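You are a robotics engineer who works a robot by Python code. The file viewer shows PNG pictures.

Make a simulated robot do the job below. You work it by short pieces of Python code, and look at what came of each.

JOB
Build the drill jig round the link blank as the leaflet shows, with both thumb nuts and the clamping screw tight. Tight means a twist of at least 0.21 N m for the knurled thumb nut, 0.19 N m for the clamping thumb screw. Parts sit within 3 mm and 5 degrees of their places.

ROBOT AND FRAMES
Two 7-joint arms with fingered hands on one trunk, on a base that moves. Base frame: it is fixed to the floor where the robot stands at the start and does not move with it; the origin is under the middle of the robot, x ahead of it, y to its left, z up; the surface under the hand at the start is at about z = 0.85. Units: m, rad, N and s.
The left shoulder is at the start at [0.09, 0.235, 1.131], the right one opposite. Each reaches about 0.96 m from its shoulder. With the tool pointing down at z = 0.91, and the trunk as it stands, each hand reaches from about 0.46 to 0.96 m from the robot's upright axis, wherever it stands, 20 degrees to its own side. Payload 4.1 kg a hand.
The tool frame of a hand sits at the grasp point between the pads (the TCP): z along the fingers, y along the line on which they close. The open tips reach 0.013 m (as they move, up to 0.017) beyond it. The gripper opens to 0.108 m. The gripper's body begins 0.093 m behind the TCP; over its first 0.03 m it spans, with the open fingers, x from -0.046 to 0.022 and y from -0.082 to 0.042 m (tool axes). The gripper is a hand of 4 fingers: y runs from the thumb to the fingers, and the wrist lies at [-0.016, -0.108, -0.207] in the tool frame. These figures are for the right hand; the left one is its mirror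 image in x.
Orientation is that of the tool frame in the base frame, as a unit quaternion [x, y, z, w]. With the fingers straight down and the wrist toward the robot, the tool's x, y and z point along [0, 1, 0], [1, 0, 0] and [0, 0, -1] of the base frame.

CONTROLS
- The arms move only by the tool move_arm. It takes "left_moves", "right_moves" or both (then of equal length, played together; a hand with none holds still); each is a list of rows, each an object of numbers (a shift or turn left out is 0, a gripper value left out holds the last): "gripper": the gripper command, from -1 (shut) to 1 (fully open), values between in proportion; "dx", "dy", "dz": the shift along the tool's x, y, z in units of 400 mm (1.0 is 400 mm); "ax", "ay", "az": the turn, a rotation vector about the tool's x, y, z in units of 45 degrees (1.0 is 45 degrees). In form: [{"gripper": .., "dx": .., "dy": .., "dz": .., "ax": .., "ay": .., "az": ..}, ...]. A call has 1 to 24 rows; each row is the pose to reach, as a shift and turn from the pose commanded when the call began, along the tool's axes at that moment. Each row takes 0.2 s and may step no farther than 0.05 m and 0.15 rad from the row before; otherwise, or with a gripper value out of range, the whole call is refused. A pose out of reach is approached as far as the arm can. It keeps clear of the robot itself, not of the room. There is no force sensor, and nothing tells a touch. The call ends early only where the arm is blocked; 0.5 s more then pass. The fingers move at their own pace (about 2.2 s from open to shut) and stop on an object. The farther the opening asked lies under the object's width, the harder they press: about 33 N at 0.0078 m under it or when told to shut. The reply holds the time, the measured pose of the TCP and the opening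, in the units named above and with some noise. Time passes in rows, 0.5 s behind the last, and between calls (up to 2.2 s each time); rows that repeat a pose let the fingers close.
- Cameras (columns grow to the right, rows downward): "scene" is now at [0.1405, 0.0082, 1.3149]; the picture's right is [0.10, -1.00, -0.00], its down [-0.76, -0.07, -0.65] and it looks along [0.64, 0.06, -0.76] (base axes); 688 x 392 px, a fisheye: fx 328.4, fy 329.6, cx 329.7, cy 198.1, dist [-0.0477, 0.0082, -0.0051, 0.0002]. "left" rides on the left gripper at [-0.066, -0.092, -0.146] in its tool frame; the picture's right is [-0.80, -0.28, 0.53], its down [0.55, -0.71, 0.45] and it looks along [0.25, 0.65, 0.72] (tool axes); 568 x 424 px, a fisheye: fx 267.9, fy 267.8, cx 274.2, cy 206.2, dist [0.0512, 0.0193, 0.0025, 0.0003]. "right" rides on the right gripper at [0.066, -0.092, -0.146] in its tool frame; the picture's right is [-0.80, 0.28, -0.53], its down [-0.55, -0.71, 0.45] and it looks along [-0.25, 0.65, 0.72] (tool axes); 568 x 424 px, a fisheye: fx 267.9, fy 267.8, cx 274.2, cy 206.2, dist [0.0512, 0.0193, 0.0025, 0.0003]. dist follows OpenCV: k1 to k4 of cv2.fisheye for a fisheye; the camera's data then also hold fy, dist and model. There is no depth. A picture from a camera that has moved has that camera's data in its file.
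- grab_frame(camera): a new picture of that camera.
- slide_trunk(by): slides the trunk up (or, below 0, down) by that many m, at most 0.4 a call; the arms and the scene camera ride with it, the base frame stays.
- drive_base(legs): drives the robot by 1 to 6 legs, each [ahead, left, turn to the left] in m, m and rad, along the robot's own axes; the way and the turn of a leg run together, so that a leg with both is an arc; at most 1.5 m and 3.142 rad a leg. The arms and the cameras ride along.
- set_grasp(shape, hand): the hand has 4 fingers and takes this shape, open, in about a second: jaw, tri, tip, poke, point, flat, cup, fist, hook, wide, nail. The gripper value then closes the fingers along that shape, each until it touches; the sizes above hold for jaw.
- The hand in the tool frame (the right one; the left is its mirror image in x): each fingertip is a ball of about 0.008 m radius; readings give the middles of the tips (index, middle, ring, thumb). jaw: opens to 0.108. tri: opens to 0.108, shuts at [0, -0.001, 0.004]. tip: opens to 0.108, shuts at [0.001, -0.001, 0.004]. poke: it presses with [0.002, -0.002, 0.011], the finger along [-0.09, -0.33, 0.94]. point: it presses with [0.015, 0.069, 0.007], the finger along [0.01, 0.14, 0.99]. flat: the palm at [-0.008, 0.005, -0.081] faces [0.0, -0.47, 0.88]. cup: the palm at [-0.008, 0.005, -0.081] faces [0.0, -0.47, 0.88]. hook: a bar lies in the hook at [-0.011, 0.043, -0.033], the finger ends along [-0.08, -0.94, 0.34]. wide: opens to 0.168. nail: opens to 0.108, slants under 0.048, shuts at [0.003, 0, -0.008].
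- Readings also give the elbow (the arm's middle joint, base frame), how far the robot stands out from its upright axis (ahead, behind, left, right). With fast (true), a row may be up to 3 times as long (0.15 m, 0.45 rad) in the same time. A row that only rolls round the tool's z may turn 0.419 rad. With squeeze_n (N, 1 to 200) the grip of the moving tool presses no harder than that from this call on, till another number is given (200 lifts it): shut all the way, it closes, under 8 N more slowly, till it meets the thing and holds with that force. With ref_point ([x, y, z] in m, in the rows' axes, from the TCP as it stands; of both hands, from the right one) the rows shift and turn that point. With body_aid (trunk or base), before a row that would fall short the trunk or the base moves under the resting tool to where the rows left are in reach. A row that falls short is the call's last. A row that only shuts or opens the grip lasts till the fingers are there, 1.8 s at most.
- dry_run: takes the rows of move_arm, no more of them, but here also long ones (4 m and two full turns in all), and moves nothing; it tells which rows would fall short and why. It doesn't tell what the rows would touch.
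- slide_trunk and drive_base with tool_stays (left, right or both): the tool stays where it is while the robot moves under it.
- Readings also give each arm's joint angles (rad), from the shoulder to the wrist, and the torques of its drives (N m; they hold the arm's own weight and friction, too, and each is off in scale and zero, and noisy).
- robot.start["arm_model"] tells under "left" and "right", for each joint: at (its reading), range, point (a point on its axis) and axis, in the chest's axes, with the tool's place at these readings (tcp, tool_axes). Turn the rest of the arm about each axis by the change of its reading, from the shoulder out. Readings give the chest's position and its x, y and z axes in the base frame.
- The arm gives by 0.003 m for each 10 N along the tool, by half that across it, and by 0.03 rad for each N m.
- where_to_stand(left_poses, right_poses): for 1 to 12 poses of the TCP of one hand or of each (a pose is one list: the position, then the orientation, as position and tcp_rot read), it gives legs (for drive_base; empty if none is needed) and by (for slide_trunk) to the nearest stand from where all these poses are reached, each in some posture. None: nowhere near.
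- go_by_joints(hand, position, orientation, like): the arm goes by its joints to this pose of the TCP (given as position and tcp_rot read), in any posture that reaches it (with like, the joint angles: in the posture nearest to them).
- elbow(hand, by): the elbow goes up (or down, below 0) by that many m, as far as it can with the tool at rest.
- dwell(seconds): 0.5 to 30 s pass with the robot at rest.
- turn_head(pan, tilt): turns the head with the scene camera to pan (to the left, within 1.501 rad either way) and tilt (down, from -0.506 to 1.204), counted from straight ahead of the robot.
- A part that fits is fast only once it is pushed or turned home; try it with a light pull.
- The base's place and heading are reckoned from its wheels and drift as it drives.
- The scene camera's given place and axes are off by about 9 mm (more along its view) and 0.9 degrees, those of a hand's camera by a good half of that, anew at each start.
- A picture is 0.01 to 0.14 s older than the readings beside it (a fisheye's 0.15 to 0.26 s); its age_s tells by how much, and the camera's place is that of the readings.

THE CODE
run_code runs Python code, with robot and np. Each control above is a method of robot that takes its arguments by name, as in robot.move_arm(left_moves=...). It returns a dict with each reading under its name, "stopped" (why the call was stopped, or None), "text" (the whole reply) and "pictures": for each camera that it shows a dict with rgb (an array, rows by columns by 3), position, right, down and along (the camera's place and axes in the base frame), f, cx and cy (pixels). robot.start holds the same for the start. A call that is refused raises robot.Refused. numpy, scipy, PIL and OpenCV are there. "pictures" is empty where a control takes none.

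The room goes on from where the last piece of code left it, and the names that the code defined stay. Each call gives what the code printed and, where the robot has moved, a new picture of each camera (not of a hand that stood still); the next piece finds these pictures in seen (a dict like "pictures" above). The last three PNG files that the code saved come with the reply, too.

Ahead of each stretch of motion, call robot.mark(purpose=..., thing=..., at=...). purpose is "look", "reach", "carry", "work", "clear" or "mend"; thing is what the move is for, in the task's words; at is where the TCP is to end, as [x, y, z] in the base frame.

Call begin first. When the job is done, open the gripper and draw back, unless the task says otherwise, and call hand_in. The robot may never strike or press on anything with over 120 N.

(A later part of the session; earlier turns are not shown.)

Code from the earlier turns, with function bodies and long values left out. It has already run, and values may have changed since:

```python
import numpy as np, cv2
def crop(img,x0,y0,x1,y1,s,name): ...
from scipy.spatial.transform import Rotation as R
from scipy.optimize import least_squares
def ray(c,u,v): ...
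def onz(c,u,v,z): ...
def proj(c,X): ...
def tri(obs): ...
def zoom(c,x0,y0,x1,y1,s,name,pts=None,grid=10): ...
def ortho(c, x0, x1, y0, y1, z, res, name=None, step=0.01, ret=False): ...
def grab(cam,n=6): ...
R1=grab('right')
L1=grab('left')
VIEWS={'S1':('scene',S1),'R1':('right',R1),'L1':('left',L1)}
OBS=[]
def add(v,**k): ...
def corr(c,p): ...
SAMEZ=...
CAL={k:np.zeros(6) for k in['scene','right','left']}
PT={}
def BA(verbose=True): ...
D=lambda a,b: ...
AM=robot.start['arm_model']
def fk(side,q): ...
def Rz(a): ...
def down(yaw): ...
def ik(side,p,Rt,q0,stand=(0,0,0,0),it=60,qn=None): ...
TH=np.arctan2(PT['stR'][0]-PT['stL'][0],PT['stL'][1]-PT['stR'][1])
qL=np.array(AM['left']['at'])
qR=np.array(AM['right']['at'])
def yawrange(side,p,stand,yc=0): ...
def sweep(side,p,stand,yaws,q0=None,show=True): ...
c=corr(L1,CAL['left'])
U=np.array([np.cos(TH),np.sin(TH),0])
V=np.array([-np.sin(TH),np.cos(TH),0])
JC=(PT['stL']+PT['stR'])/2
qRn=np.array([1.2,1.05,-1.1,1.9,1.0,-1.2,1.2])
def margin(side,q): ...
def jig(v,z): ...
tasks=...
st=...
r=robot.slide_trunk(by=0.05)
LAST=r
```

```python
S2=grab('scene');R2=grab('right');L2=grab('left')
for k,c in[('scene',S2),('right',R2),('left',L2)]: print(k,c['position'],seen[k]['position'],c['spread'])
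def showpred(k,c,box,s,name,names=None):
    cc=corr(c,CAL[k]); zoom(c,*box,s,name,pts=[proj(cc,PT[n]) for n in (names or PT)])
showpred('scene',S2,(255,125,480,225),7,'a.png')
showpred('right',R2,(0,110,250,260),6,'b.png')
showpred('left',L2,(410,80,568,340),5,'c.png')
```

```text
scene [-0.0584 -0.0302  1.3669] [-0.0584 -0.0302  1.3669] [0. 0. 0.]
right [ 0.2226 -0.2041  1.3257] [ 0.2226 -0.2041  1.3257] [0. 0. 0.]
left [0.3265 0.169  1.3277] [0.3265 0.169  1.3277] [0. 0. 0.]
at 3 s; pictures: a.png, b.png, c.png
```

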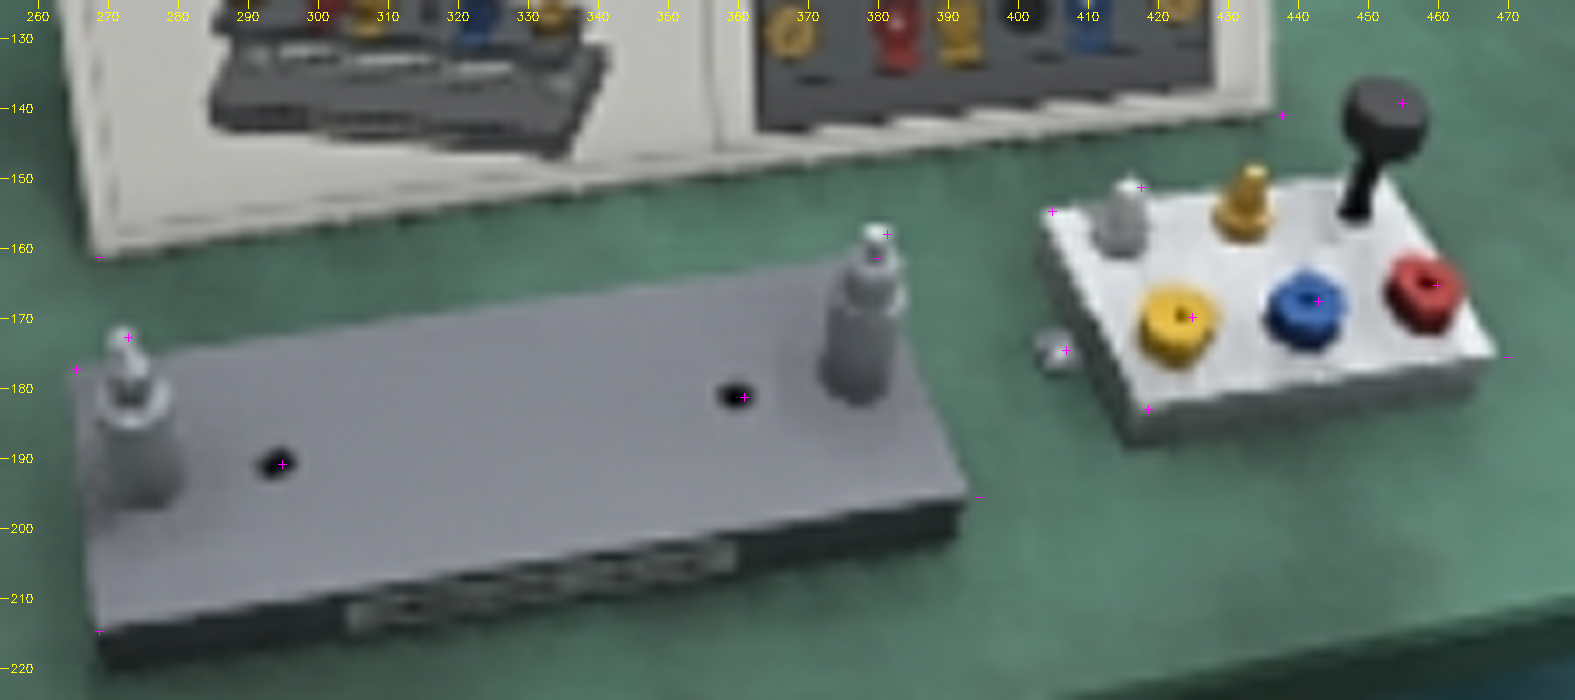

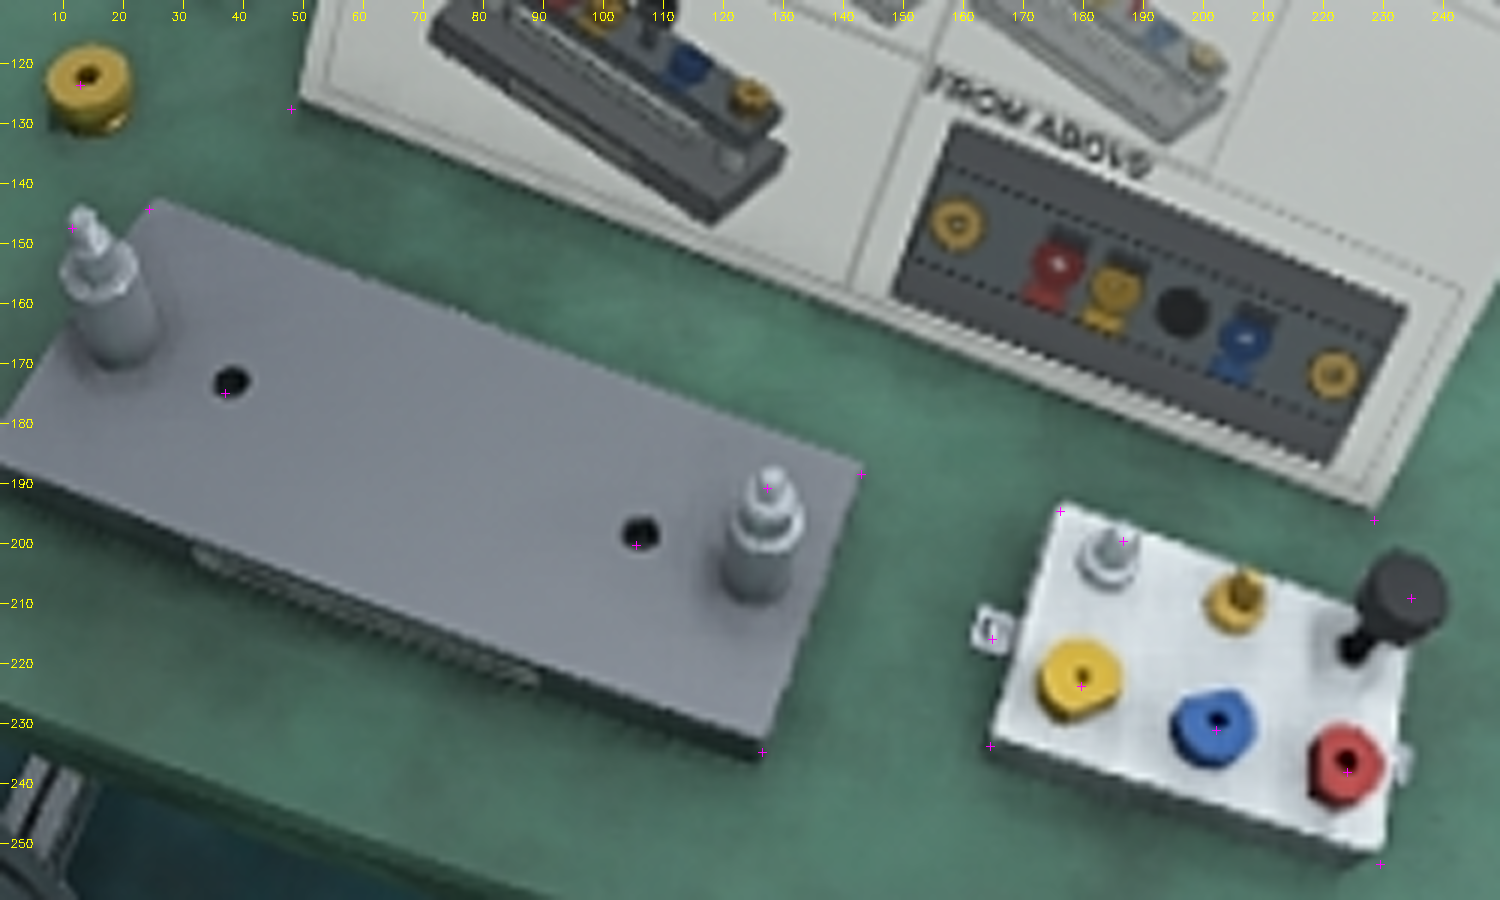

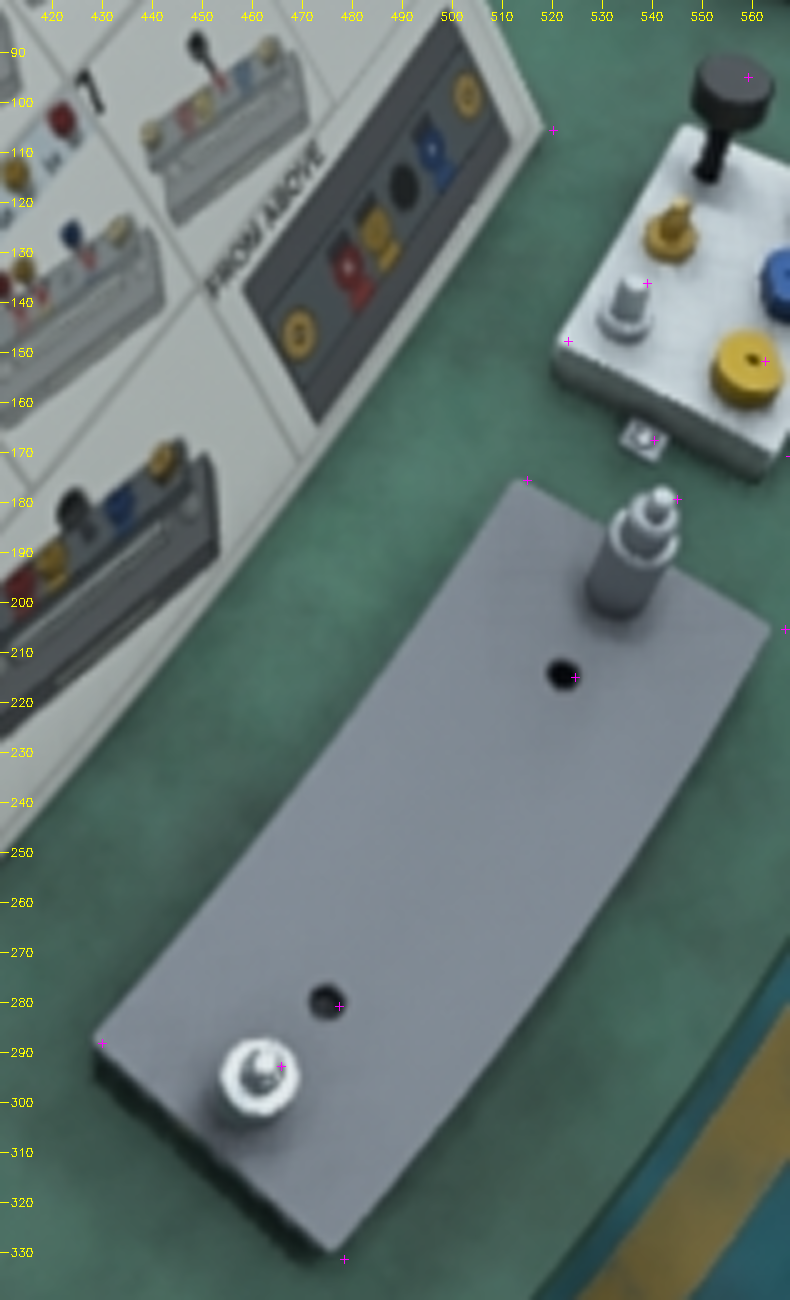

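```python
from scipy.sparse import lil_matrix
def addz(v,x0,y0,s,**k):
    for n,p in k.items():
        OBS[:]=[o for o in OBS if not(o[0]==v and o[1]==n)]
        OBS.append((v,n,x0+p[0]/s-0.5,y0+p[1]/s-0.5,p[2] if len(p)>2 else 0.35))
VIEWS.update(S2=('scene',S2),R2=('right',R2),L2=('left',L2))
STAND={'S1':1,'R1':1,'L1':1,'S2':2,'R2':2,'L2':2}
CUR=2
VC={};SC={}
addz('S2',255,125,7,bFL=(69,368),bNL=(96,631),bNR=(967,493),hL=(276,463),hR=(736,395),stL=(122,334),stR=(876,232),lfBL=(96,260),lfBR=(1274,109),rkFL=(1040,211),rkNL=(1138,409),rkNR=(1497,353),yel=(1182,315),blu=(1307,299),red=(1428,283),pinS=(1130,186),pinD=(1254,172),scr=(1387,99),tab=(1057,350))
addz('R2',0,110,6,bFL=(157,196),bFR=(865,464),bNR=(765,741),hL=(231,383),hR=(641,534),stL=(81,215),stR=(772,477),lfBL=(298,101),lfBR=(1377,509),rkFL=(1062,499),rkNL=(992,736),rkNR=(1382,852),yel=(1083,676),blu=(1218,720),red=(1347,761),pinS=(1125,531,.6),scr=(1410,588),nutN=(88,75))
addz('L2',410,80,5,bFL=(92,1039),bFR=(516,477),bNR=(772,628),bNL=(333,1254),hL=(327,1001),hR=(563,674),stR=(663,497),stL=(267,1062,.6),lfBR=(545,127),rkFL=(556,341),yel=(753,359),pinS=(635,282),pinD=(682,203,.6),scr=(737,77),tab=(644,437))
def standT(c,s):
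    d=dict(c); M=Rz(s[2]); o=np.array([0.2,0,0])
    d['position']=M@(c['position']-o)+o+[s[0],s[1],0]
    for k in['right','down','along']: d[k]=M@c[k]
    return d
def CV(v,cal=None,vc=None,sc=None):
    k,c=VIEWS[v]; cal=cal or CAL; vc=VC if vc is None else vc; sc=SC if sc is None else sc
    c=corr(c,cal[k]+vc.get(v,np.zeros(6)))
    return standT(c,sc[STAND[v]]) if STAND[v] in sc and STAND[v]!=CUR else c
EXTRA=[]   # functions (pt,cal)->residuals
def BA(show=None):
    names=sorted({o[1] for o in OBS}); cams=['scene','right','left']; vs=[v for v in VIEWS if any(o[0]==v for o in OBS)]; ss=sorted({STAND[v] for v in vs}-{CUR})
    for n in names:
        if n not in PT:
            o=[o for o in OBS if o[1]==n][0]; PT[n]=onz(CV(o[0]),o[2],o[3],0.88)
    x0=np.concatenate([CAL[c] for c in cams]+[VC.get(v,np.zeros(6)) for v in vs]+[SC.get(s,np.zeros(3)) for s in ss]+[PT[n] for n in names])
    def un(x):
        i=0;out=[]
        for L,k in((cams,6),(vs,6),(ss,3),(names,3)):
            out.append({n:x[i+k*j:i+k*j+k] for j,n in enumerate(L)}); i+=k*len(L)
        return out
    byv={v:[o for o in OBS if o[0]==v] for v in vs}
    arr={v:(np.array([o[2:4] for o in byv[v]]),np.array([o[4] for o in byv[v]])[:,None]) for v in vs}
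    def f(x):
        cal,vc,sc,pt=un(x); r=[]
        for v in vs:
            r.append(((proj(CV(v,cal,vc,sc),np.array([pt[o[1]] for o in byv[v]]))-arr[v][0])/arr[v][1]).ravel())
        for c in cams: r.append(cal[c]/(np.array([.005,.005,.008,.009,.009,.009])*(1 if c=='scene' else 0.55)))
        for v in vs: r.append(vc[v]/VSIG.get(v,np.array([.0007,.0007,.0007,.0012,.0012,.0012])))
        for s in ss: r.append(sc[s]/np.array([.005,.005,.008]))
        for g in SAMEZ:
            z=np.array([pt[n][2] for n in g if n in pt])
            if len(z): r.append((z-z.mean())/0.00015)
        for e in EXTRA: r.append(np.atleast_1d(e(pt,cal)))
        return np.concatenate(r)
    s=least_squares(f,x0,x_scale=0.001,loss='soft_l1',f_scale=2,max_nfev=15); cal,vc,sc,pt=un(s.x)
    CAL.update(cal);VC.update(vc);SC.update(sc);PT.update(pt)
    try: sd=un(np.sqrt(np.diag(np.linalg.inv(s.jac.T@s.jac))))
    except Exception: sd=un(np.zeros(len(x0)))
    print('rms',np.sqrt(np.mean(s.fun[:2*len(OBS)]**2)))
    for c in cams: print(c,np.round(CAL[c]*1000,1),np.round(sd[0][c]*1000,1))
    for k in ss: print('stand',k,np.round(SC[k]*1000,1))
    for v in vs:
        for o in byv[v]:
            e=proj(CV(v),PT[o[1]])-o[2:4]
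            if np.hypot(*e)>3*o[4]: print('out',v,o[1],np.round(e,1))
    for n in (show or names): print(n,np.round(PT[n],4),np.round(sd[3][n]*1000,1))
VSIG={}
BA()
print(D('lkL','lkR'),D('hL','hR'),D('stL','stR'),D('bFL','bFR'),D('bFR','bNR'),D('lkFL','lkFR'),D('lkFR','lkNR'))
```

```text
rms 0.3959266376762185
scene [10.6 -4.1  9.4 -5.   4.  -1.2] [2.7 3.1 3.5 3.3 3.6 2.9]
right [ 0.  -0.6 -6.6 -1.2 -2.  -1. ] [2.4 2.3 3.6 3.3 3.4 3. ]
left [0.2 2.2 2.9 1.9 1.4 1.9] [2.5 2.3 3.7 3.4 3.7 3.2]
stand 1 [2.1 1.5 1.4]
bFL [0.4103 0.1398 0.867 ] [3.8 2.8 5.2]
bFR [ 0.4823 -0.1004  0.867 ] [4.2 2.5 5.2]
bNL [0.3141 0.111  0.8669] [3.3 2.6 5.2]
bNR [ 0.3864 -0.1289  0.8669] [3.7 2.5 5.2]
blu [ 0.4703 -0.2413  0.8771] [4.2 3.1 5.2]
bpNL [0.7241 0.2576 0.8568] [6.4 3.9 5.9]
hL [0.3788 0.0708 0.8669] [3.6 2.5 5.2]
hR [ 0.4181 -0.0601  0.8669] [3.8 2.4 5.2]
lfBL [0.4791 0.1505 0.8469] [4.2 2.9 5.4]
lfBR [ 0.6007 -0.2555  0.847 ] [5.2 3.4 5.4]
lfTL [0.6243 0.1929 1.1092] [5.1 3.1 3.7]
lfTR [ 0.745  -0.2125  1.1092] [7.1 3.3 3.7]
lkFL [0.5235 0.3773 0.8558] [4.6 4.6 5.3]
lkFR [0.5418 0.2125 0.8558] [4.6 3.3 5.3]
lkL [0.5048 0.3604 0.8558] [4.5 4.4 5.3]
lkNL [0.4821 0.3719 0.8558] [4.4 4.5 5.3]
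lkNR [0.4999 0.2078 0.8558] [4.4 3.3 5.3]
lkR [0.5196 0.2245 0.8558] [4.5 3.4 5.3]
nutF [0.6064 0.2639 0.8585] [5.2 3.8 5.3]
nutN [0.4325 0.204  0.8585] [4.  3.2 5.3]
pinD [ 0.5161 -0.2269  0.8881] [4.7 3.3 5.3]
pinS [ 0.5038 -0.1836  0.8876] [4.4 2.8 5.1]
red [ 0.4833 -0.2851  0.8771] [4.3 3.4 5.2]
rkFL [ 0.5155 -0.159   0.8632] [4.5 2.7 5.3]
rkNL [ 0.4297 -0.1841  0.8631] [3.9 2.8 5.3]
rkNR [ 0.4682 -0.3116  0.8632] [4.3 3.6 5.3]
scr [ 0.5293 -0.2704  0.9141] [4.6 3.3 5. ]
stL [0.3678 0.1066 0.9272] [3.5 2.5 4.8]
stR [ 0.4281 -0.0955  0.9272] [3.8 2.4 4.8]
tab [ 0.471  -0.1644  0.8443] [4.2 2.8 5.5]
yel [ 0.4574 -0.1979  0.8771] [4.1 2.8 5.2]
0.13679312414848047 0.13671208766698606 0.21097344354340514 0.2507729445557136 0.09999130478829221 0.16583254564573738 0.042150636881937945
at 3 s; pictures: none, as the robot has not moved
```

```python
def chest(r):
    A=np.array(r['chest axes']).T; U_,_,Vt=np.linalg.svd(A); return np.array(r['chest position']),U_@Vt
def fkw(side,q,r):
    cp,Rc=chest(r); x,Rm,pts,axs=fk(side,q); return Rc@x+cp,Rc@Rm,pts@Rc.T+cp
def segd(P_,a,b):
    t=np.clip((P_-a)@(b-a)/((b-a)@(b-a)),0,1); return np.linalg.norm(P_-a-t[:,None]*(b-a),axis=1)
def rectd(P_,o,e1,e2):
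    a=np.clip((P_-o)@e1/(e1@e1),0,1); b=np.clip((P_-o)@e2/(e2@e2),0,1)
    return np.linalg.norm(P_-o-a[:,None]*e1-b[:,None]*e2,axis=1)
def leafd(P_):
    P_=np.atleast_2d(P_); e1=PT['lfBR']-PT['lfBL']
    d1=rectd(P_,PT['lfBL'],e1,PT['lfTL']-PT['lfBL'])
    foot=PT['lfBL']+U*0.196
    d2=rectd(P_,foot,e1,PT['lfTL']-foot)
    return np.minimum(d1,d2)
st2=(-0.2,-0.04,0,0.053)
q0=np.array(LAST['right_joint angles'])
tgt=PT['pinS']-U*0.03; tgt[2]=1.02
q1,e,pts=ik('right',tgt,down(np.radians(25)),qRn,st2); print(tgt,q1,e,pts[3])
for t in np.linspace(0,1,11):
    x,Rm,pts=fkw('right',q0+(q1-q0)*t,LAST)
    tips=x+np.array([[0,0.07,0.01],[0,-0.07,0.01],[0.066,-0.092,-0.146],[-0.05,0.07,0]])@Rm.T
    print(round(t,1),x,leafd(tips).min().round(3),tips[:,2].min().round(3),pts[3])
```

```text
[ 0.475  -0.1922  1.02  ] [ 1.3004  1.0647 -1.1628  1.9997  1.1167 -1.1197  0.8738] 4.482207354055458e-16 [ 0.1804 -0.5277  1.1962]
0.0 [ 0.3084 -0.2688  1.1842] 0.351 1.174 [ 0.1205 -0.5751  1.251 ]
0.1 [ 0.27   -0.1728  1.1914] 0.358 1.156 [ 0.1276 -0.5706  1.2458]
0.2 [ 0.2306 -0.0979  1.2383] 0.393 1.169 [ 0.1345 -0.566   1.2405]
0.3 [ 0.219  -0.0539  1.3117] 0.434 1.226 [ 0.1412 -0.5613  1.235 ]
0.4 [ 0.2517 -0.0406  1.3831] 0.456 1.311 [ 0.1476 -0.5565  1.2295]
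0.5 [ 0.3242 -0.0506  1.4216] 0.444 1.369 [ 0.1537 -0.5517  1.2239]
0.6 [ 0.4141 -0.0744  1.4075] 0.398 1.31 [ 0.1597 -0.5467  1.2181]
0.7 [ 0.4916 -0.1034  1.3398] 0.298 1.256 [ 0.1653 -0.5417  1.2123]
0.8 [ 0.5323 -0.133   1.2352] 0.211 1.2 [ 0.1707 -0.5366  1.2065]
0.9 [ 0.5253 -0.1619  1.1193] 0.131 1.085 [ 0.1758 -0.5314  1.2006]
1.0 [ 0.4746 -0.1907  1.0172] 0.107 1.007 [ 0.1807 -0.5262  1.1946]
at 3 s; pictures: none, as the robot has not moved
```

```python
def quat(M): return R.from_matrix(M).as_quat().tolist()
def brief(r,side):
    print('t',r['time_s'],'stopped',r['stopped'],'pos',r[side+'_position'],'rot',r[side+'_tcp_rot'],'gap',r[side+'_finger_gap'],'\n q',r[side+'_joint angles'],'tq',r[side+'_joint torques'],'\n tips',r[side+'_fingertips'],'elbow',r[side+'_elbow'])
robot.mark(purpose='reach',thing='round locating pin',at=[0.504,-0.184,0.885])
try:
    r=robot.go_by_joints(hand='right',position=tgt.tolist(),orientation=quat(down(np.radians(25))),like=q1.tolist()); brief(r,'right'); LAST=r
    r=robot.set_grasp(shape='tri',hand='right'); brief(r,'right'); LAST=r
except robot.Refused as e: print('refused',e)
```

```text
t 8.1 stopped None pos [0.4762, -0.1917, 1.0212] rot [0.536, 0.844, 0.001, 0.002] gap 0.1079 
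 q [1.274, 1.066, -1.114, 2.016, 1.11, -1.15, 0.864] tq [19.78, 7.51, 10.18, 0.96, -1.47, 0.75, 0.13] 
 tips [[0.0093, 0.0609, 0.0047], [-0.0101, 0.0618, 0.0037], [-0.0282, 0.0622, 0.0002], [-0.0059, -0.061, 0.002]] elbow [0.1781, -0.5302, 1.1884]
t 9.0 stopped None pos [0.4762, -0.1914, 1.0213] rot [0.536, 0.845, 0.001, 0.002] gap 0.1053 
 q [1.274, 1.066, -1.114, 2.016, 1.11, -1.15, 0.864] tq [19.34, 7.76, 9.04, 0.77, -1.42, 0.91, 0.0] 
 tips [[0.0096, 0.0615, 0.004], [-0.0101, 0.0618, 0.0037], [-0.0273, -0.008, -0.0561], [-0.0059, -0.061, 0.002]] elbow [0.1751, -0.5286, 1.1863]
at 9 s; pictures: scene, right
```

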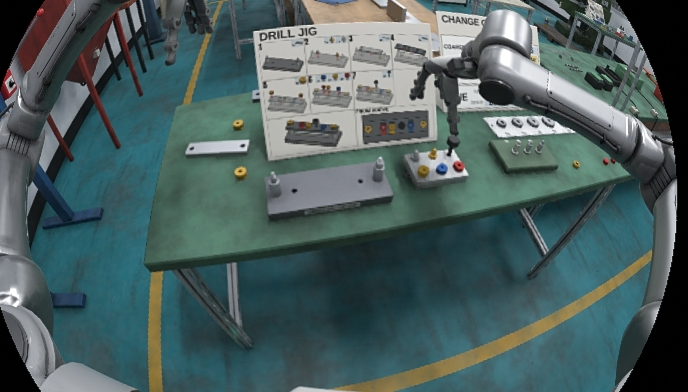

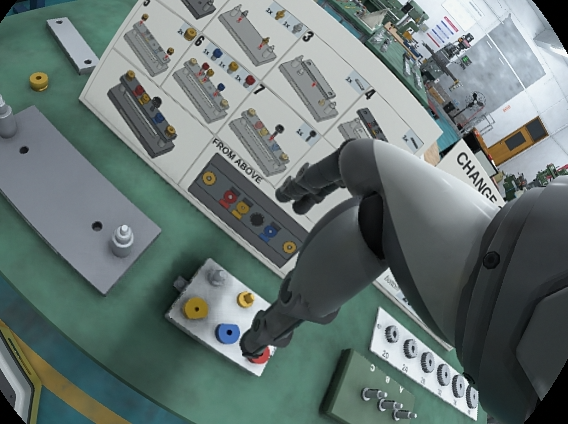

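```python
R3=grab('right');S3=grab('scene')
VIEWS.update(R3=('right',R3),S3=('scene',S3));STAND.update(R3=2,S3=2)
zoom(R3,155,250,285,385,8,'a.png')
zoom(R3,0,60,170,300,5,'b.png')
zoom(S3,395,5,560,195,6,'c.png')
```

```text
at 9 s; pictures: a.png, b.png, c.png
```

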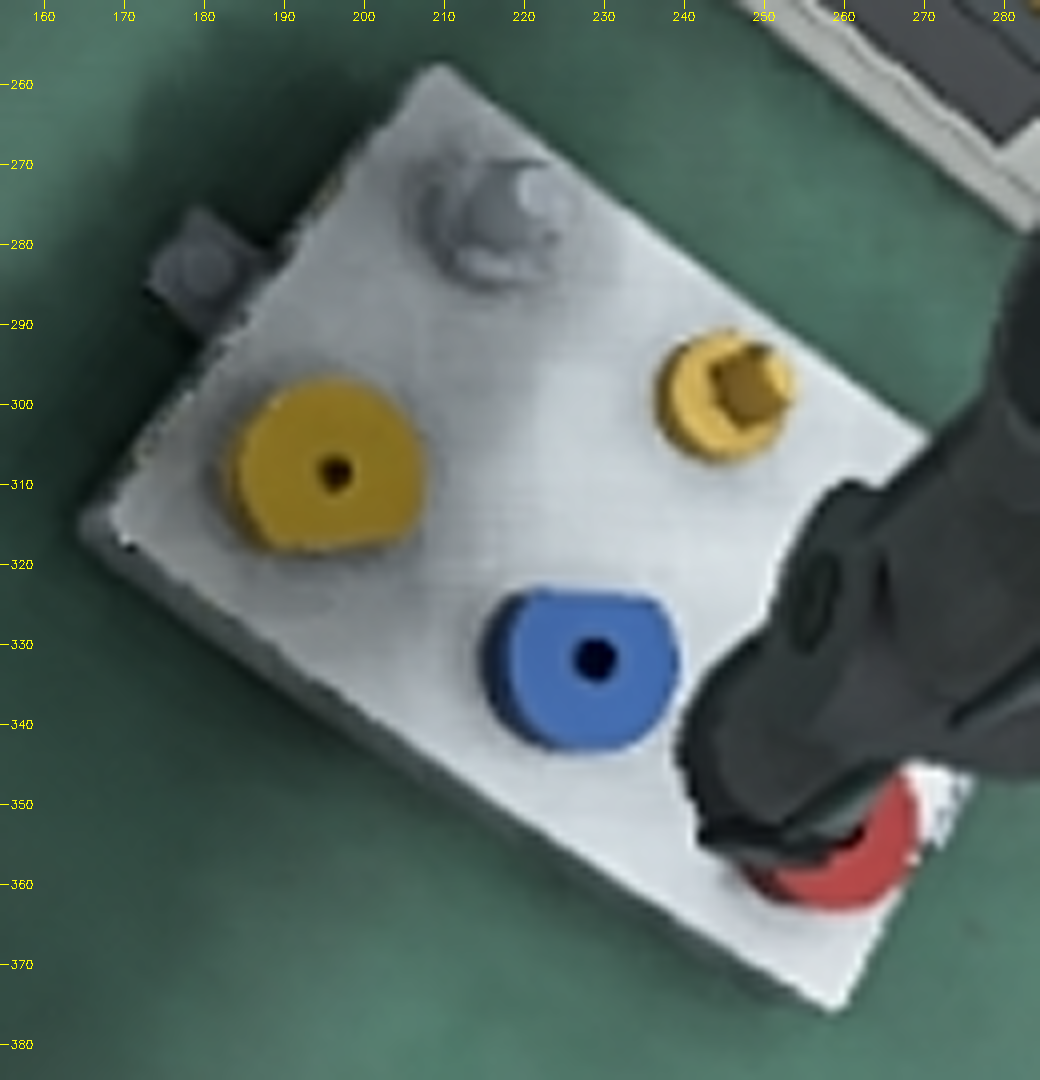

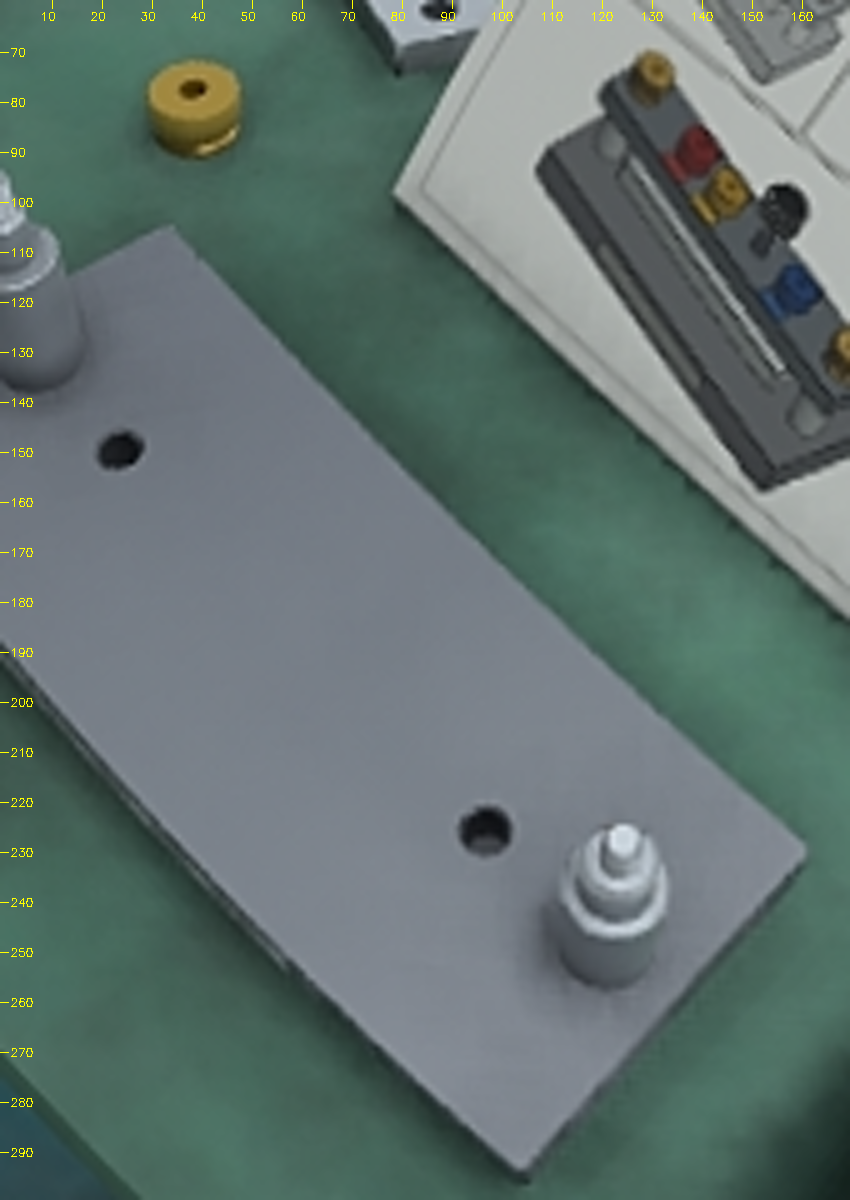

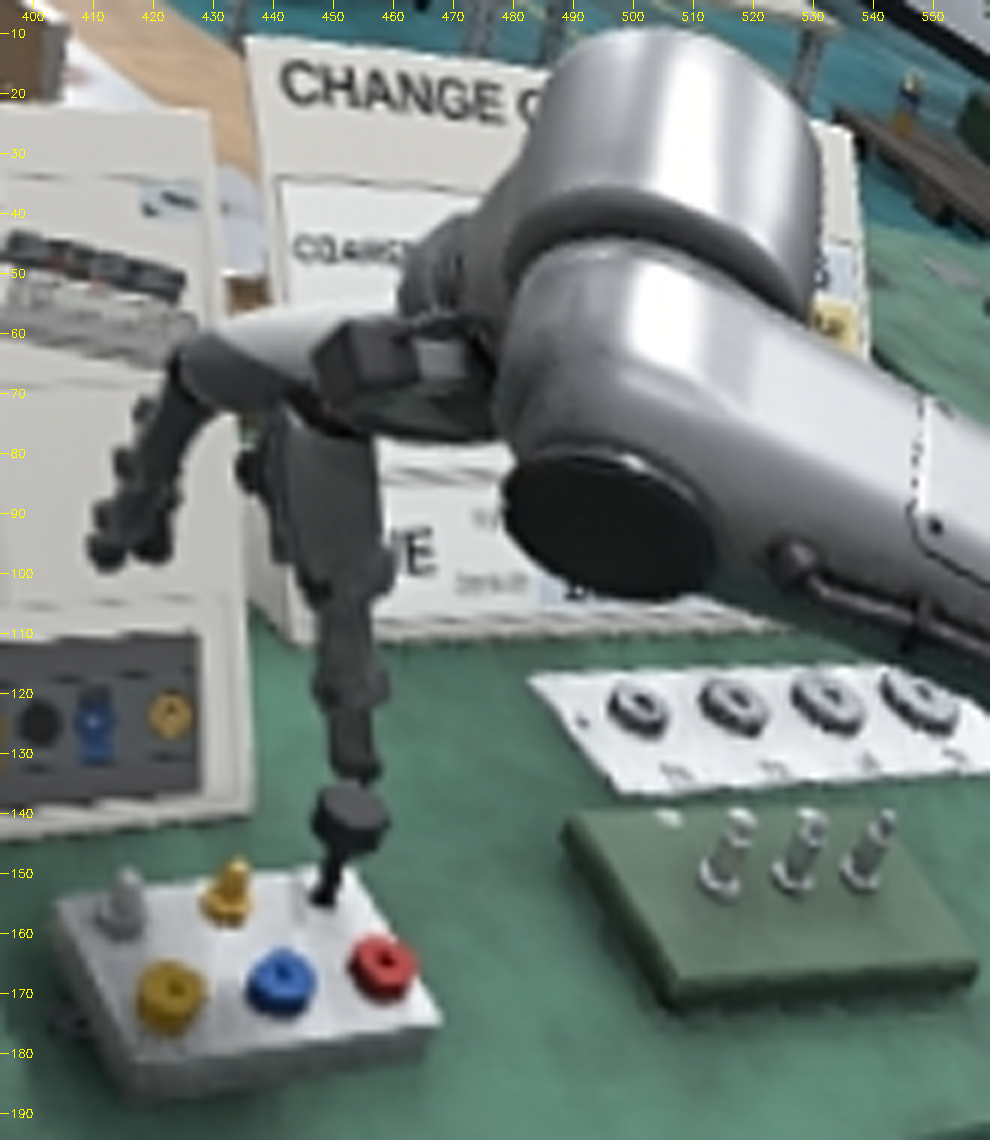

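```python
addz('R3',155,250,8,rkFL=(438,59),rkNL=(108,525,.6),rkNR=(838,1015),yel=(336,473),blu=(595,659),pinS=(538,193,.5),pinD=(775,372,.7),tab=(207,270,.6))
addz('R3',0,60,5,bFL=(171,225),bFR=(809,851),bNR=(523,1174),hL=(121,450),hR=(486,830),stR=(622,837),nutN=(193,89),lfBL=(392,194))
BA(['pinS','pinD','yel','blu','red','rkFL','hL','hR','stL','stR','scr'])
from scipy.spatial.transform import Slerp
CMD={'right':[tgt.copy(),down(np.radians(25))],'left':[np.array([0.4165,0.2338,1.1815]),down(0)]}
GRIP={'right':1.0,'left':1.0}
LOG=[]
def gval(gap): return float(np.clip(gap/0.054-1,-1,1))
def rows_for(side,poses,grips=None):
    p0,M0=CMD[side]; out=[]
    for i,(p,M) in enumerate(poses):
        d=M0.T@(p-p0)/0.4; a=R.from_matrix(M0.T@M).as_rotvec()/(np.pi/4)
        row=dict(dx=d[0],dy=d[1],dz=d[2],ax=a[0],ay=a[1],az=a[2])
        if grips is not None and grips[i] is not None: row['gripper']=grips[i]
        out.append({k:float(v) for k,v in row.items()})
    return out
def path(side,way,step=0.035,astep=0.13,n=None,smooth=True):
    # way: list of (p,M); returns poses along the polyline with eased timing
    W=[(CMD[side][0],CMD[side][1])]+[(np.array(p,float),M) for p,M in way]
    L=[max(np.linalg.norm(W[i+1][0]-W[i][0])/step,R.from_matrix(W[i][1].T@W[i+1][1]).magnitude()/astep,1e-6) for i in range(len(W)-1)]
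    c=np.r_[0,np.cumsum(L)]; T=c[-1]
    if n is None: n=int(np.ceil(T+(1 if smooth and T>1.5 else 0)))
    w=np.ones(n)
    if smooth and n>=3: w[0]=0.55;w[-1]=0.45
    s=np.cumsum(w)/w.sum()*T; s[-1]=T
    sl=Slerp(c,R.from_matrix([m for _,m in W])); Ps=np.array([p for p,_ in W])
    return [(np.array([np.interp(t,c,Ps[:,k]) for k in range(3)]),sl(min(t,T)).as_matrix()) for t in s]
def run(side,poses,gap=None,grips=None,quiet=False,**kw):
    global LAST
    if grips is None and gap is not None: grips=[gval(gap)]*len(poses)
    r=robot.move_arm(**{side+'_moves':rows_for(side,poses,grips)},**kw); LAST=r
    CMD[side]=[poses[-1][0].copy(),poses[-1][1].copy()]
    if grips is not None: GRIP[side]=[g for g in grips if g is not None][-1]
    e=np.array(r[side+'_position'])-CMD[side][0]; ea=(R.from_quat(r[side+'_tcp_rot'])*R.from_matrix(CMD[side][1]).inv()).as_rotvec()
    x,Mf,_=fkw(side,r[side+'_joint angles'],r)
    LOG.append(dict(side=side,cmd=[CMD[side][0].copy(),CMD[side][1].copy()],r={k:v for k,v in r.items() if k!='pictures'}))
    if not quiet: print('t',r['time_s'],'stop',r['stopped'],'cmd',CMD[side][0],'read-cmd mm',np.round(e*1000,1),'mrad',np.round(ea*1000,1),'gap',r[side+'_finger_gap'],'tq',r[side+'_joint torques'])
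    if r['stopped']: print(r['text'])
    return r
def go(side,p,M=None,gap=None,via=[],step=0.035,astep=0.13,n=None,**kw):
    M=CMD[side][1] if M is None else M
    return run(side,path(side,list(via)+[(p,M)],step,astep,n),gap,**kw)
def dry(side,poses):
    r=robot.dry_run(**{side+'_moves':rows_for(side,poses)}); print(r['text']); return r
def snap(v,k,n=5):
    c=grab(k,n); VIEWS[v]=(k,c); STAND[v]=CUR; c['state']={a:b for a,b in LAST.items() if a!='pictures'}; c['cmd']={s:[CMD[s][0].copy(),CMD[s][1].copy()] for s in CMD}; return c
p=PT['pinS'].copy(); p[2]=0.925
r=go('right',p,down(TH),gap=0.03,step=0.03); brief(r,'right')
```

```text
rms 0.4353842181743507
scene [11.1 -6.   9.  -7.1  2.6 -0.8] [2.5 2.7 3.  3.2 3.5 2.9]
right [-1.4 -1.  -8.  -3.  -3.6 -2.6] [2.1 2.1 3.1 3.  2.9 2.9]
left [ 1.3  2.1  0.5 -0.   3.1  3.3] [2.1 2.  3.  3.2 3.7 3.2]
stand 1 [0.1 1.5 0.9]
pinS [ 0.4986 -0.1818  0.8922] [2.8 2.3 3.8]
pinD [ 0.5105 -0.2241  0.8932] [3.1 2.6 4. ]
yel [ 0.4528 -0.1959  0.8819] [2.6 2.3 3.8]
blu [ 0.4655 -0.2389  0.8819] [2.7 2.5 3.8]
red [ 0.4784 -0.2821  0.8819] [2.9 2.6 3.8]
rkFL [ 0.5101 -0.1574  0.868 ] [2.8 2.2 3.9]
hL [0.3751 0.0703 0.872 ] [2.3 1.9 3.8]
hR [ 0.4139 -0.0594  0.872 ] [2.4 1.9 3.8]
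stL [0.3643 0.1057 0.9317] [2.2 1.9 3.6]
stR [ 0.424  -0.0945  0.9317] [2.4 2.  3.6]
scr [ 0.5239 -0.2675  0.9186] [3.  2.6 3.7]
t 10.5 stop None cmd [ 0.4986 -0.1818  0.925 ] read-cmd mm [ 0.3 -0.3 -0.6] mrad [2.  6.  2.8] gap 0.0377 tq [20.63, 7.5, 10.07, 1.75, -1.47, 0.78, -0.02]
t 10.5 stopped None pos [0.4989, -0.1821, 0.9244] rot [0.596, 0.803, -0.001, -0.003] gap 0.0377 
 q [1.164, 0.944, -1.204, 1.915, 0.862, -1.126, 1.044] tq [20.63, 7.5, 10.07, 1.75, -1.47, 0.78, -0.02] 
 tips [[0.0093, 0.026, 0.0045], [-0.0102, 0.0245, 0.0048], [-0.0275, -0.0076, -0.0604], [-0.0029, -0.0263, 0.0034]] elbow [0.1936, -0.5072, 1.1265]
at 10 s; pictures: scene, right
```

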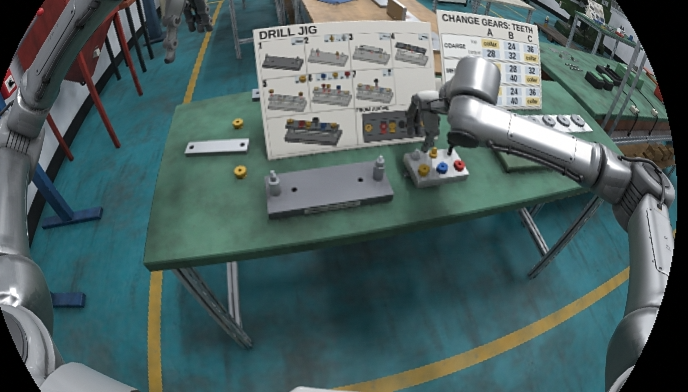

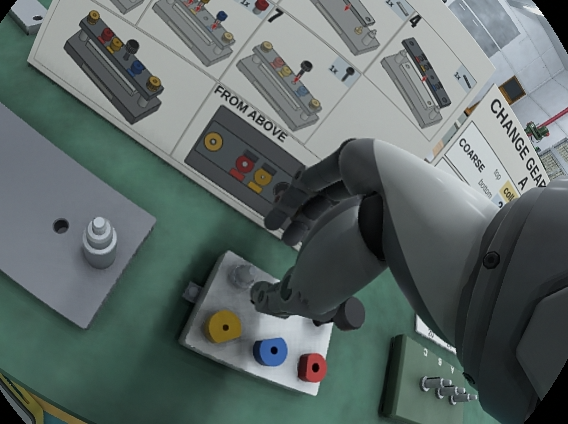

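```python
R4=snap('R4','right');S4=snap('S4','scene')
print(R4['position'],seen['right']['position'],r['pictures']['right']['position'] if 'right' in r['pictures'] else None)
def tipsw(side,r):
    M=R.from_quat(r[side+'_tcp_rot']).as_matrix(); return np.array(r[side+'_position'])+np.array(r[side+'_fingertips'])@M.T
cc=CV('R4')
zoom(R4,170,195,375,400,6,'a.png',pts=[proj(cc,PT[n]) for n in PT]+list(proj(cc,tipsw('right',r))))
zoom(R4,0,180,170,340,6,'b.png',pts=[proj(cc,PT[n]) for n in PT])
zoom(S4,395,85,480,195,9,'c.png',pts=[proj(CV('S4'),PT[n]) for n in PT]+list(proj(CV('S4'),tipsw('right',r))))
```

```text
[ 0.3942 -0.1474  1.0691] [ 0.3942 -0.1475  1.0691] None
at 11 s; pictures: a.png, b.png, c.png
```

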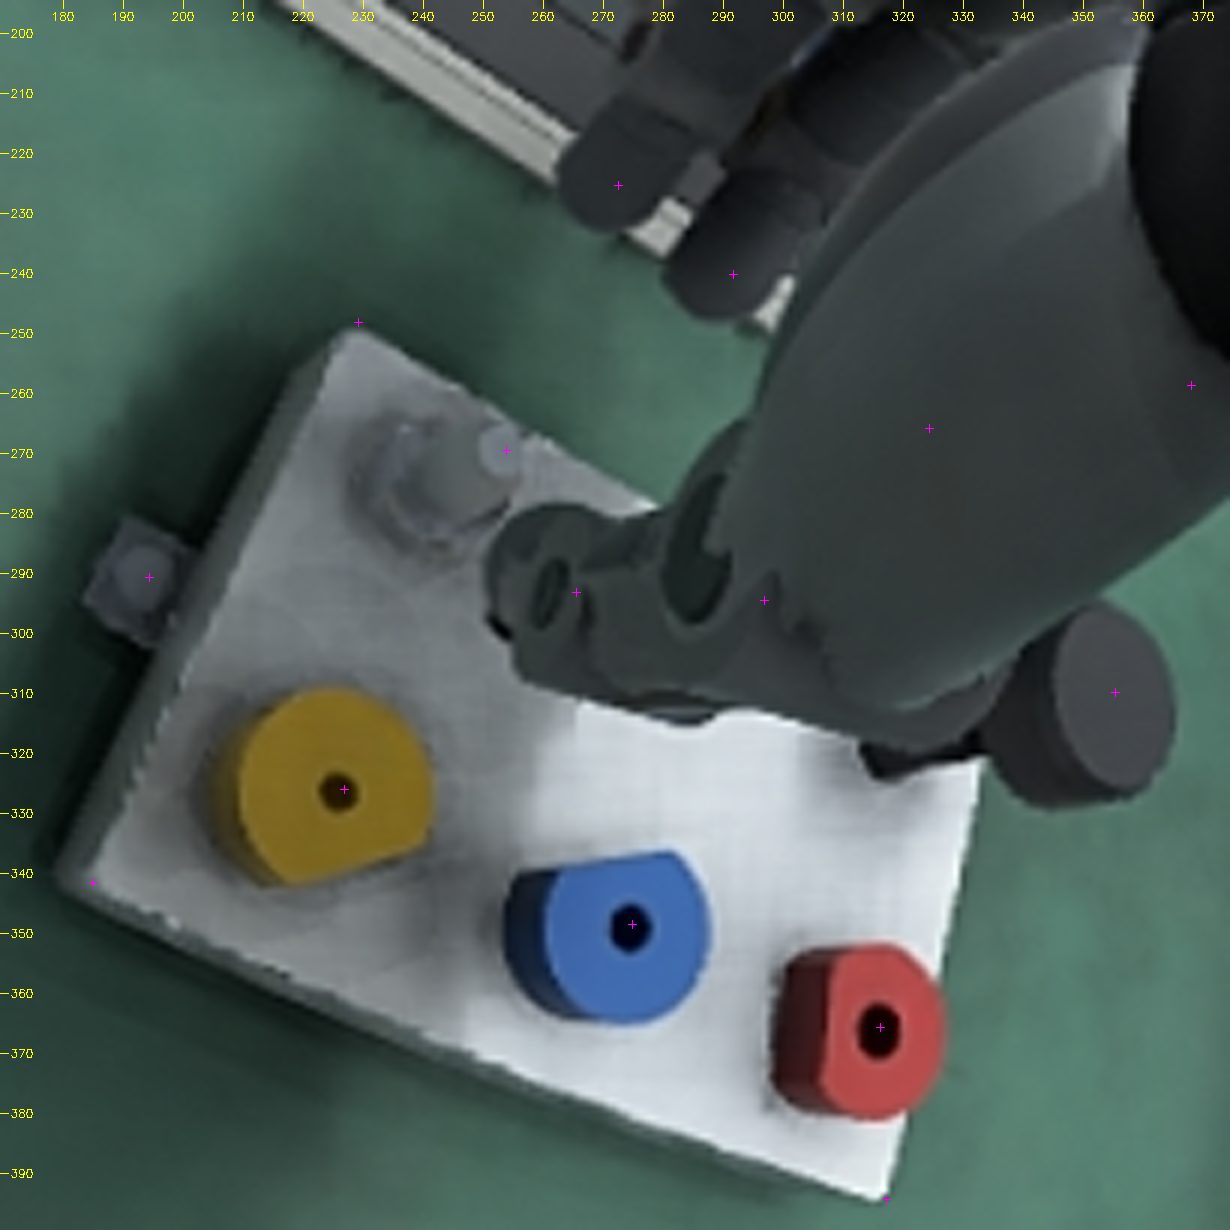

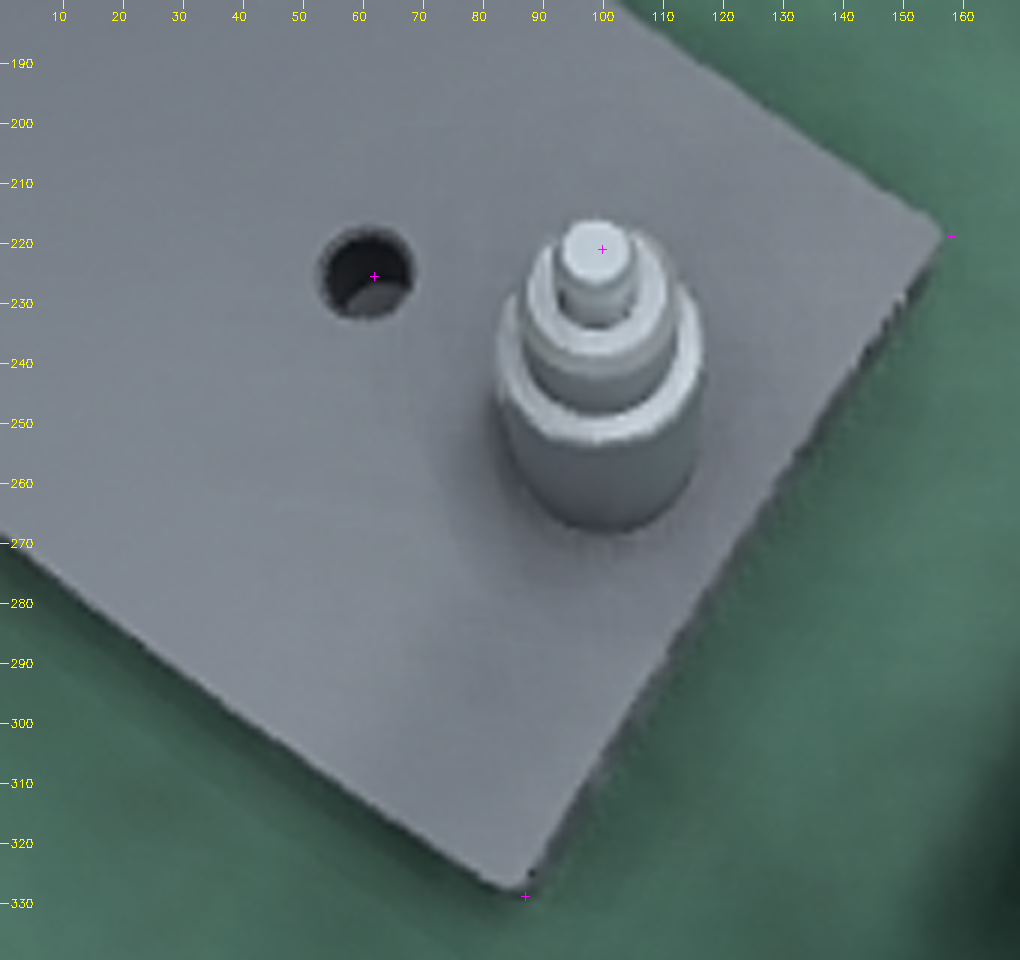

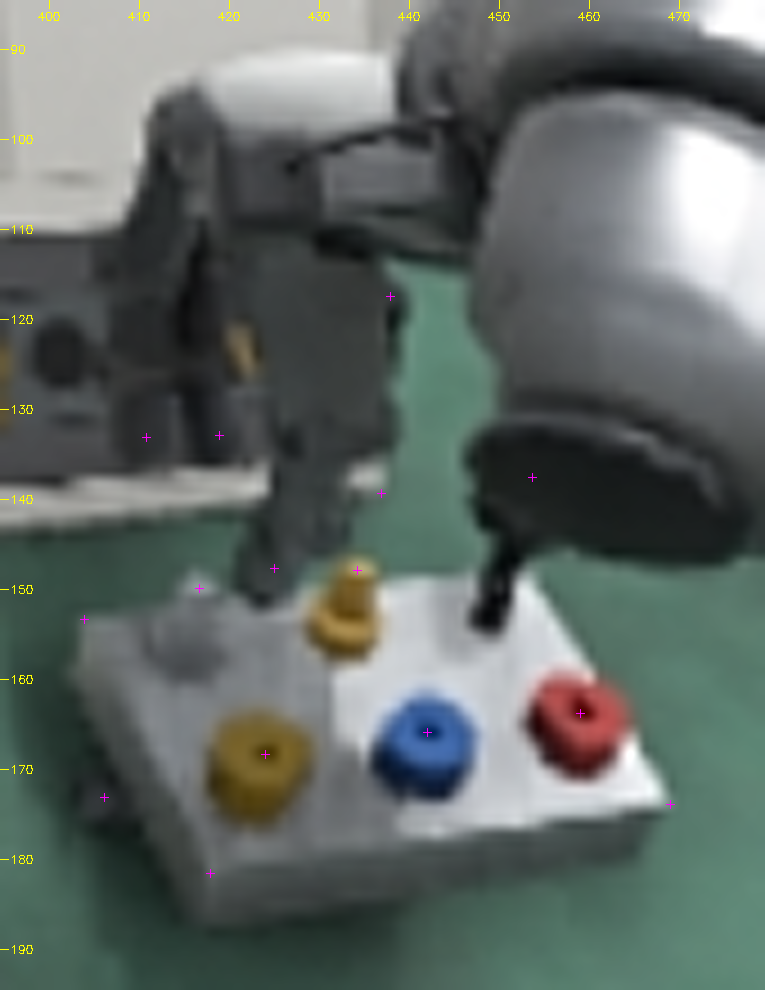

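```python
addz('R4',170,195,6,rkFL=(350,323,.6),rkNL=(88,885,.8),rkNR=(882,1204),yel=(338,792),blu=(630,928),red=(879,1031),pinS=(503,450),scr=(1114,699,.5),tab=(143,578,.6))
addz('R4',0,180,6,bFR=(946,234),bNR=(517,897),hR=(367,274),stR=(596,251))
BA(['pinS','pinD','yel','rkFL','hL','hR','stR'])
r=robot.dwell(seconds=0.5); brief(r,'right'); LAST=r
CAMT={}
def camtool(side,cal=None):
    s=1 if side=='right' else -1
    c=dict(VIEWS['R1' if side=='right' else 'L1'][1])
    c.update(CAMT[side])
    return corr(c,(cal or CAL)[side])
# nominal mount, from pictures and readings
for side,lst in(('right',[(R1,robot.start),(R4,r)]),('left',[(L1,robot.start)])):
    for c,rr in lst:
        M=R.from_quat(rr[side+'_tcp_rot']).as_matrix()
        print(side,M.T@(c['position']-rr[side+'_position']),M.T@c['right'],M.T@c['down'],M.T@c['along'])
c5=robot.grab_frame(camera='right')['pictures']['right']; M=R.from_quat(r['right_tcp_rot']).as_matrix()
print(c5['position'],M.T@(c5['position']-r['right_position']),M.T@c5['right'],M.T@c5['down'],M.T@c5['along'])
```

```text
rms 0.4386267376029457
scene [11.2 -6.2  9.3 -7.4  1.9 -0.9] [2.5 2.5 2.9 3.1 3.3 2.9]
right [-1.5 -1.3 -7.7 -3.2 -4.9 -2.9] [2.  2.  3.1 2.8 2.6 2.8]
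left [ 1.3  2.2  0.5 -0.6  3.4  3.6] [2.  2.  2.9 3.1 3.6 3.2]
stand 1 [-0.3  1.6  0.5]
pinS [ 0.498  -0.1811  0.8927] [2.5 2.  3.3]
pinD [ 0.5098 -0.2234  0.8936] [2.8 2.2 3.6]
yel [ 0.4522 -0.1952  0.8825] [2.4 2.  3.3]
rkFL [ 0.5094 -0.1567  0.8684] [2.5 2.  3.3]
hL [0.3747 0.0706 0.8725] [2.1 1.8 3.3]
hR [ 0.4134 -0.0589  0.8725] [2.2 1.8 3.3]
stR [ 0.4237 -0.0942  0.9318] [2.2 1.8 3.2]
t 11.1 stopped None pos [0.4991, -0.1818, 0.9246] rot [0.596, 0.803, 0.0, -0.002] gap 0.0299 
 q [1.164, 0.944, -1.204, 1.915, 0.862, -1.126, 1.044] tq [19.94, 7.94, 9.7, 2.08, -1.52, 0.76, -0.01] 
 tips [[0.0091, 0.0192, 0.0034], [-0.0089, 0.0182, 0.0027], [-0.0265, -0.0071, -0.0601], [0.0, -0.0183, 0.0027]] elbow [0.1936, -0.5072, 1.1265]
right [ 0.0642 -0.0908 -0.144 ] [-0.7965  0.2842 -0.5335] [-0.5508 -0.7051  0.4468] [-0.2491  0.6498  0.7181]
right [ 0.0638 -0.0908 -0.1441] [-0.797   0.281  -0.5347] [-0.549  -0.7062  0.4471] [-0.252   0.6498  0.717 ]
left [-0.0651 -0.0914 -0.1462] [-0.7989 -0.2818  0.5314] [ 0.5479 -0.7059  0.4492] [0.2485 0.6498 0.7183]
[ 0.3942 -0.1474  1.0692] [ 0.0638 -0.0908 -0.1442] [-0.7968  0.2812 -0.5349] [-0.5494 -0.7057  0.4474] [-0.2517  0.6504  0.7166]
at 11 s; pictures: scene, right
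```

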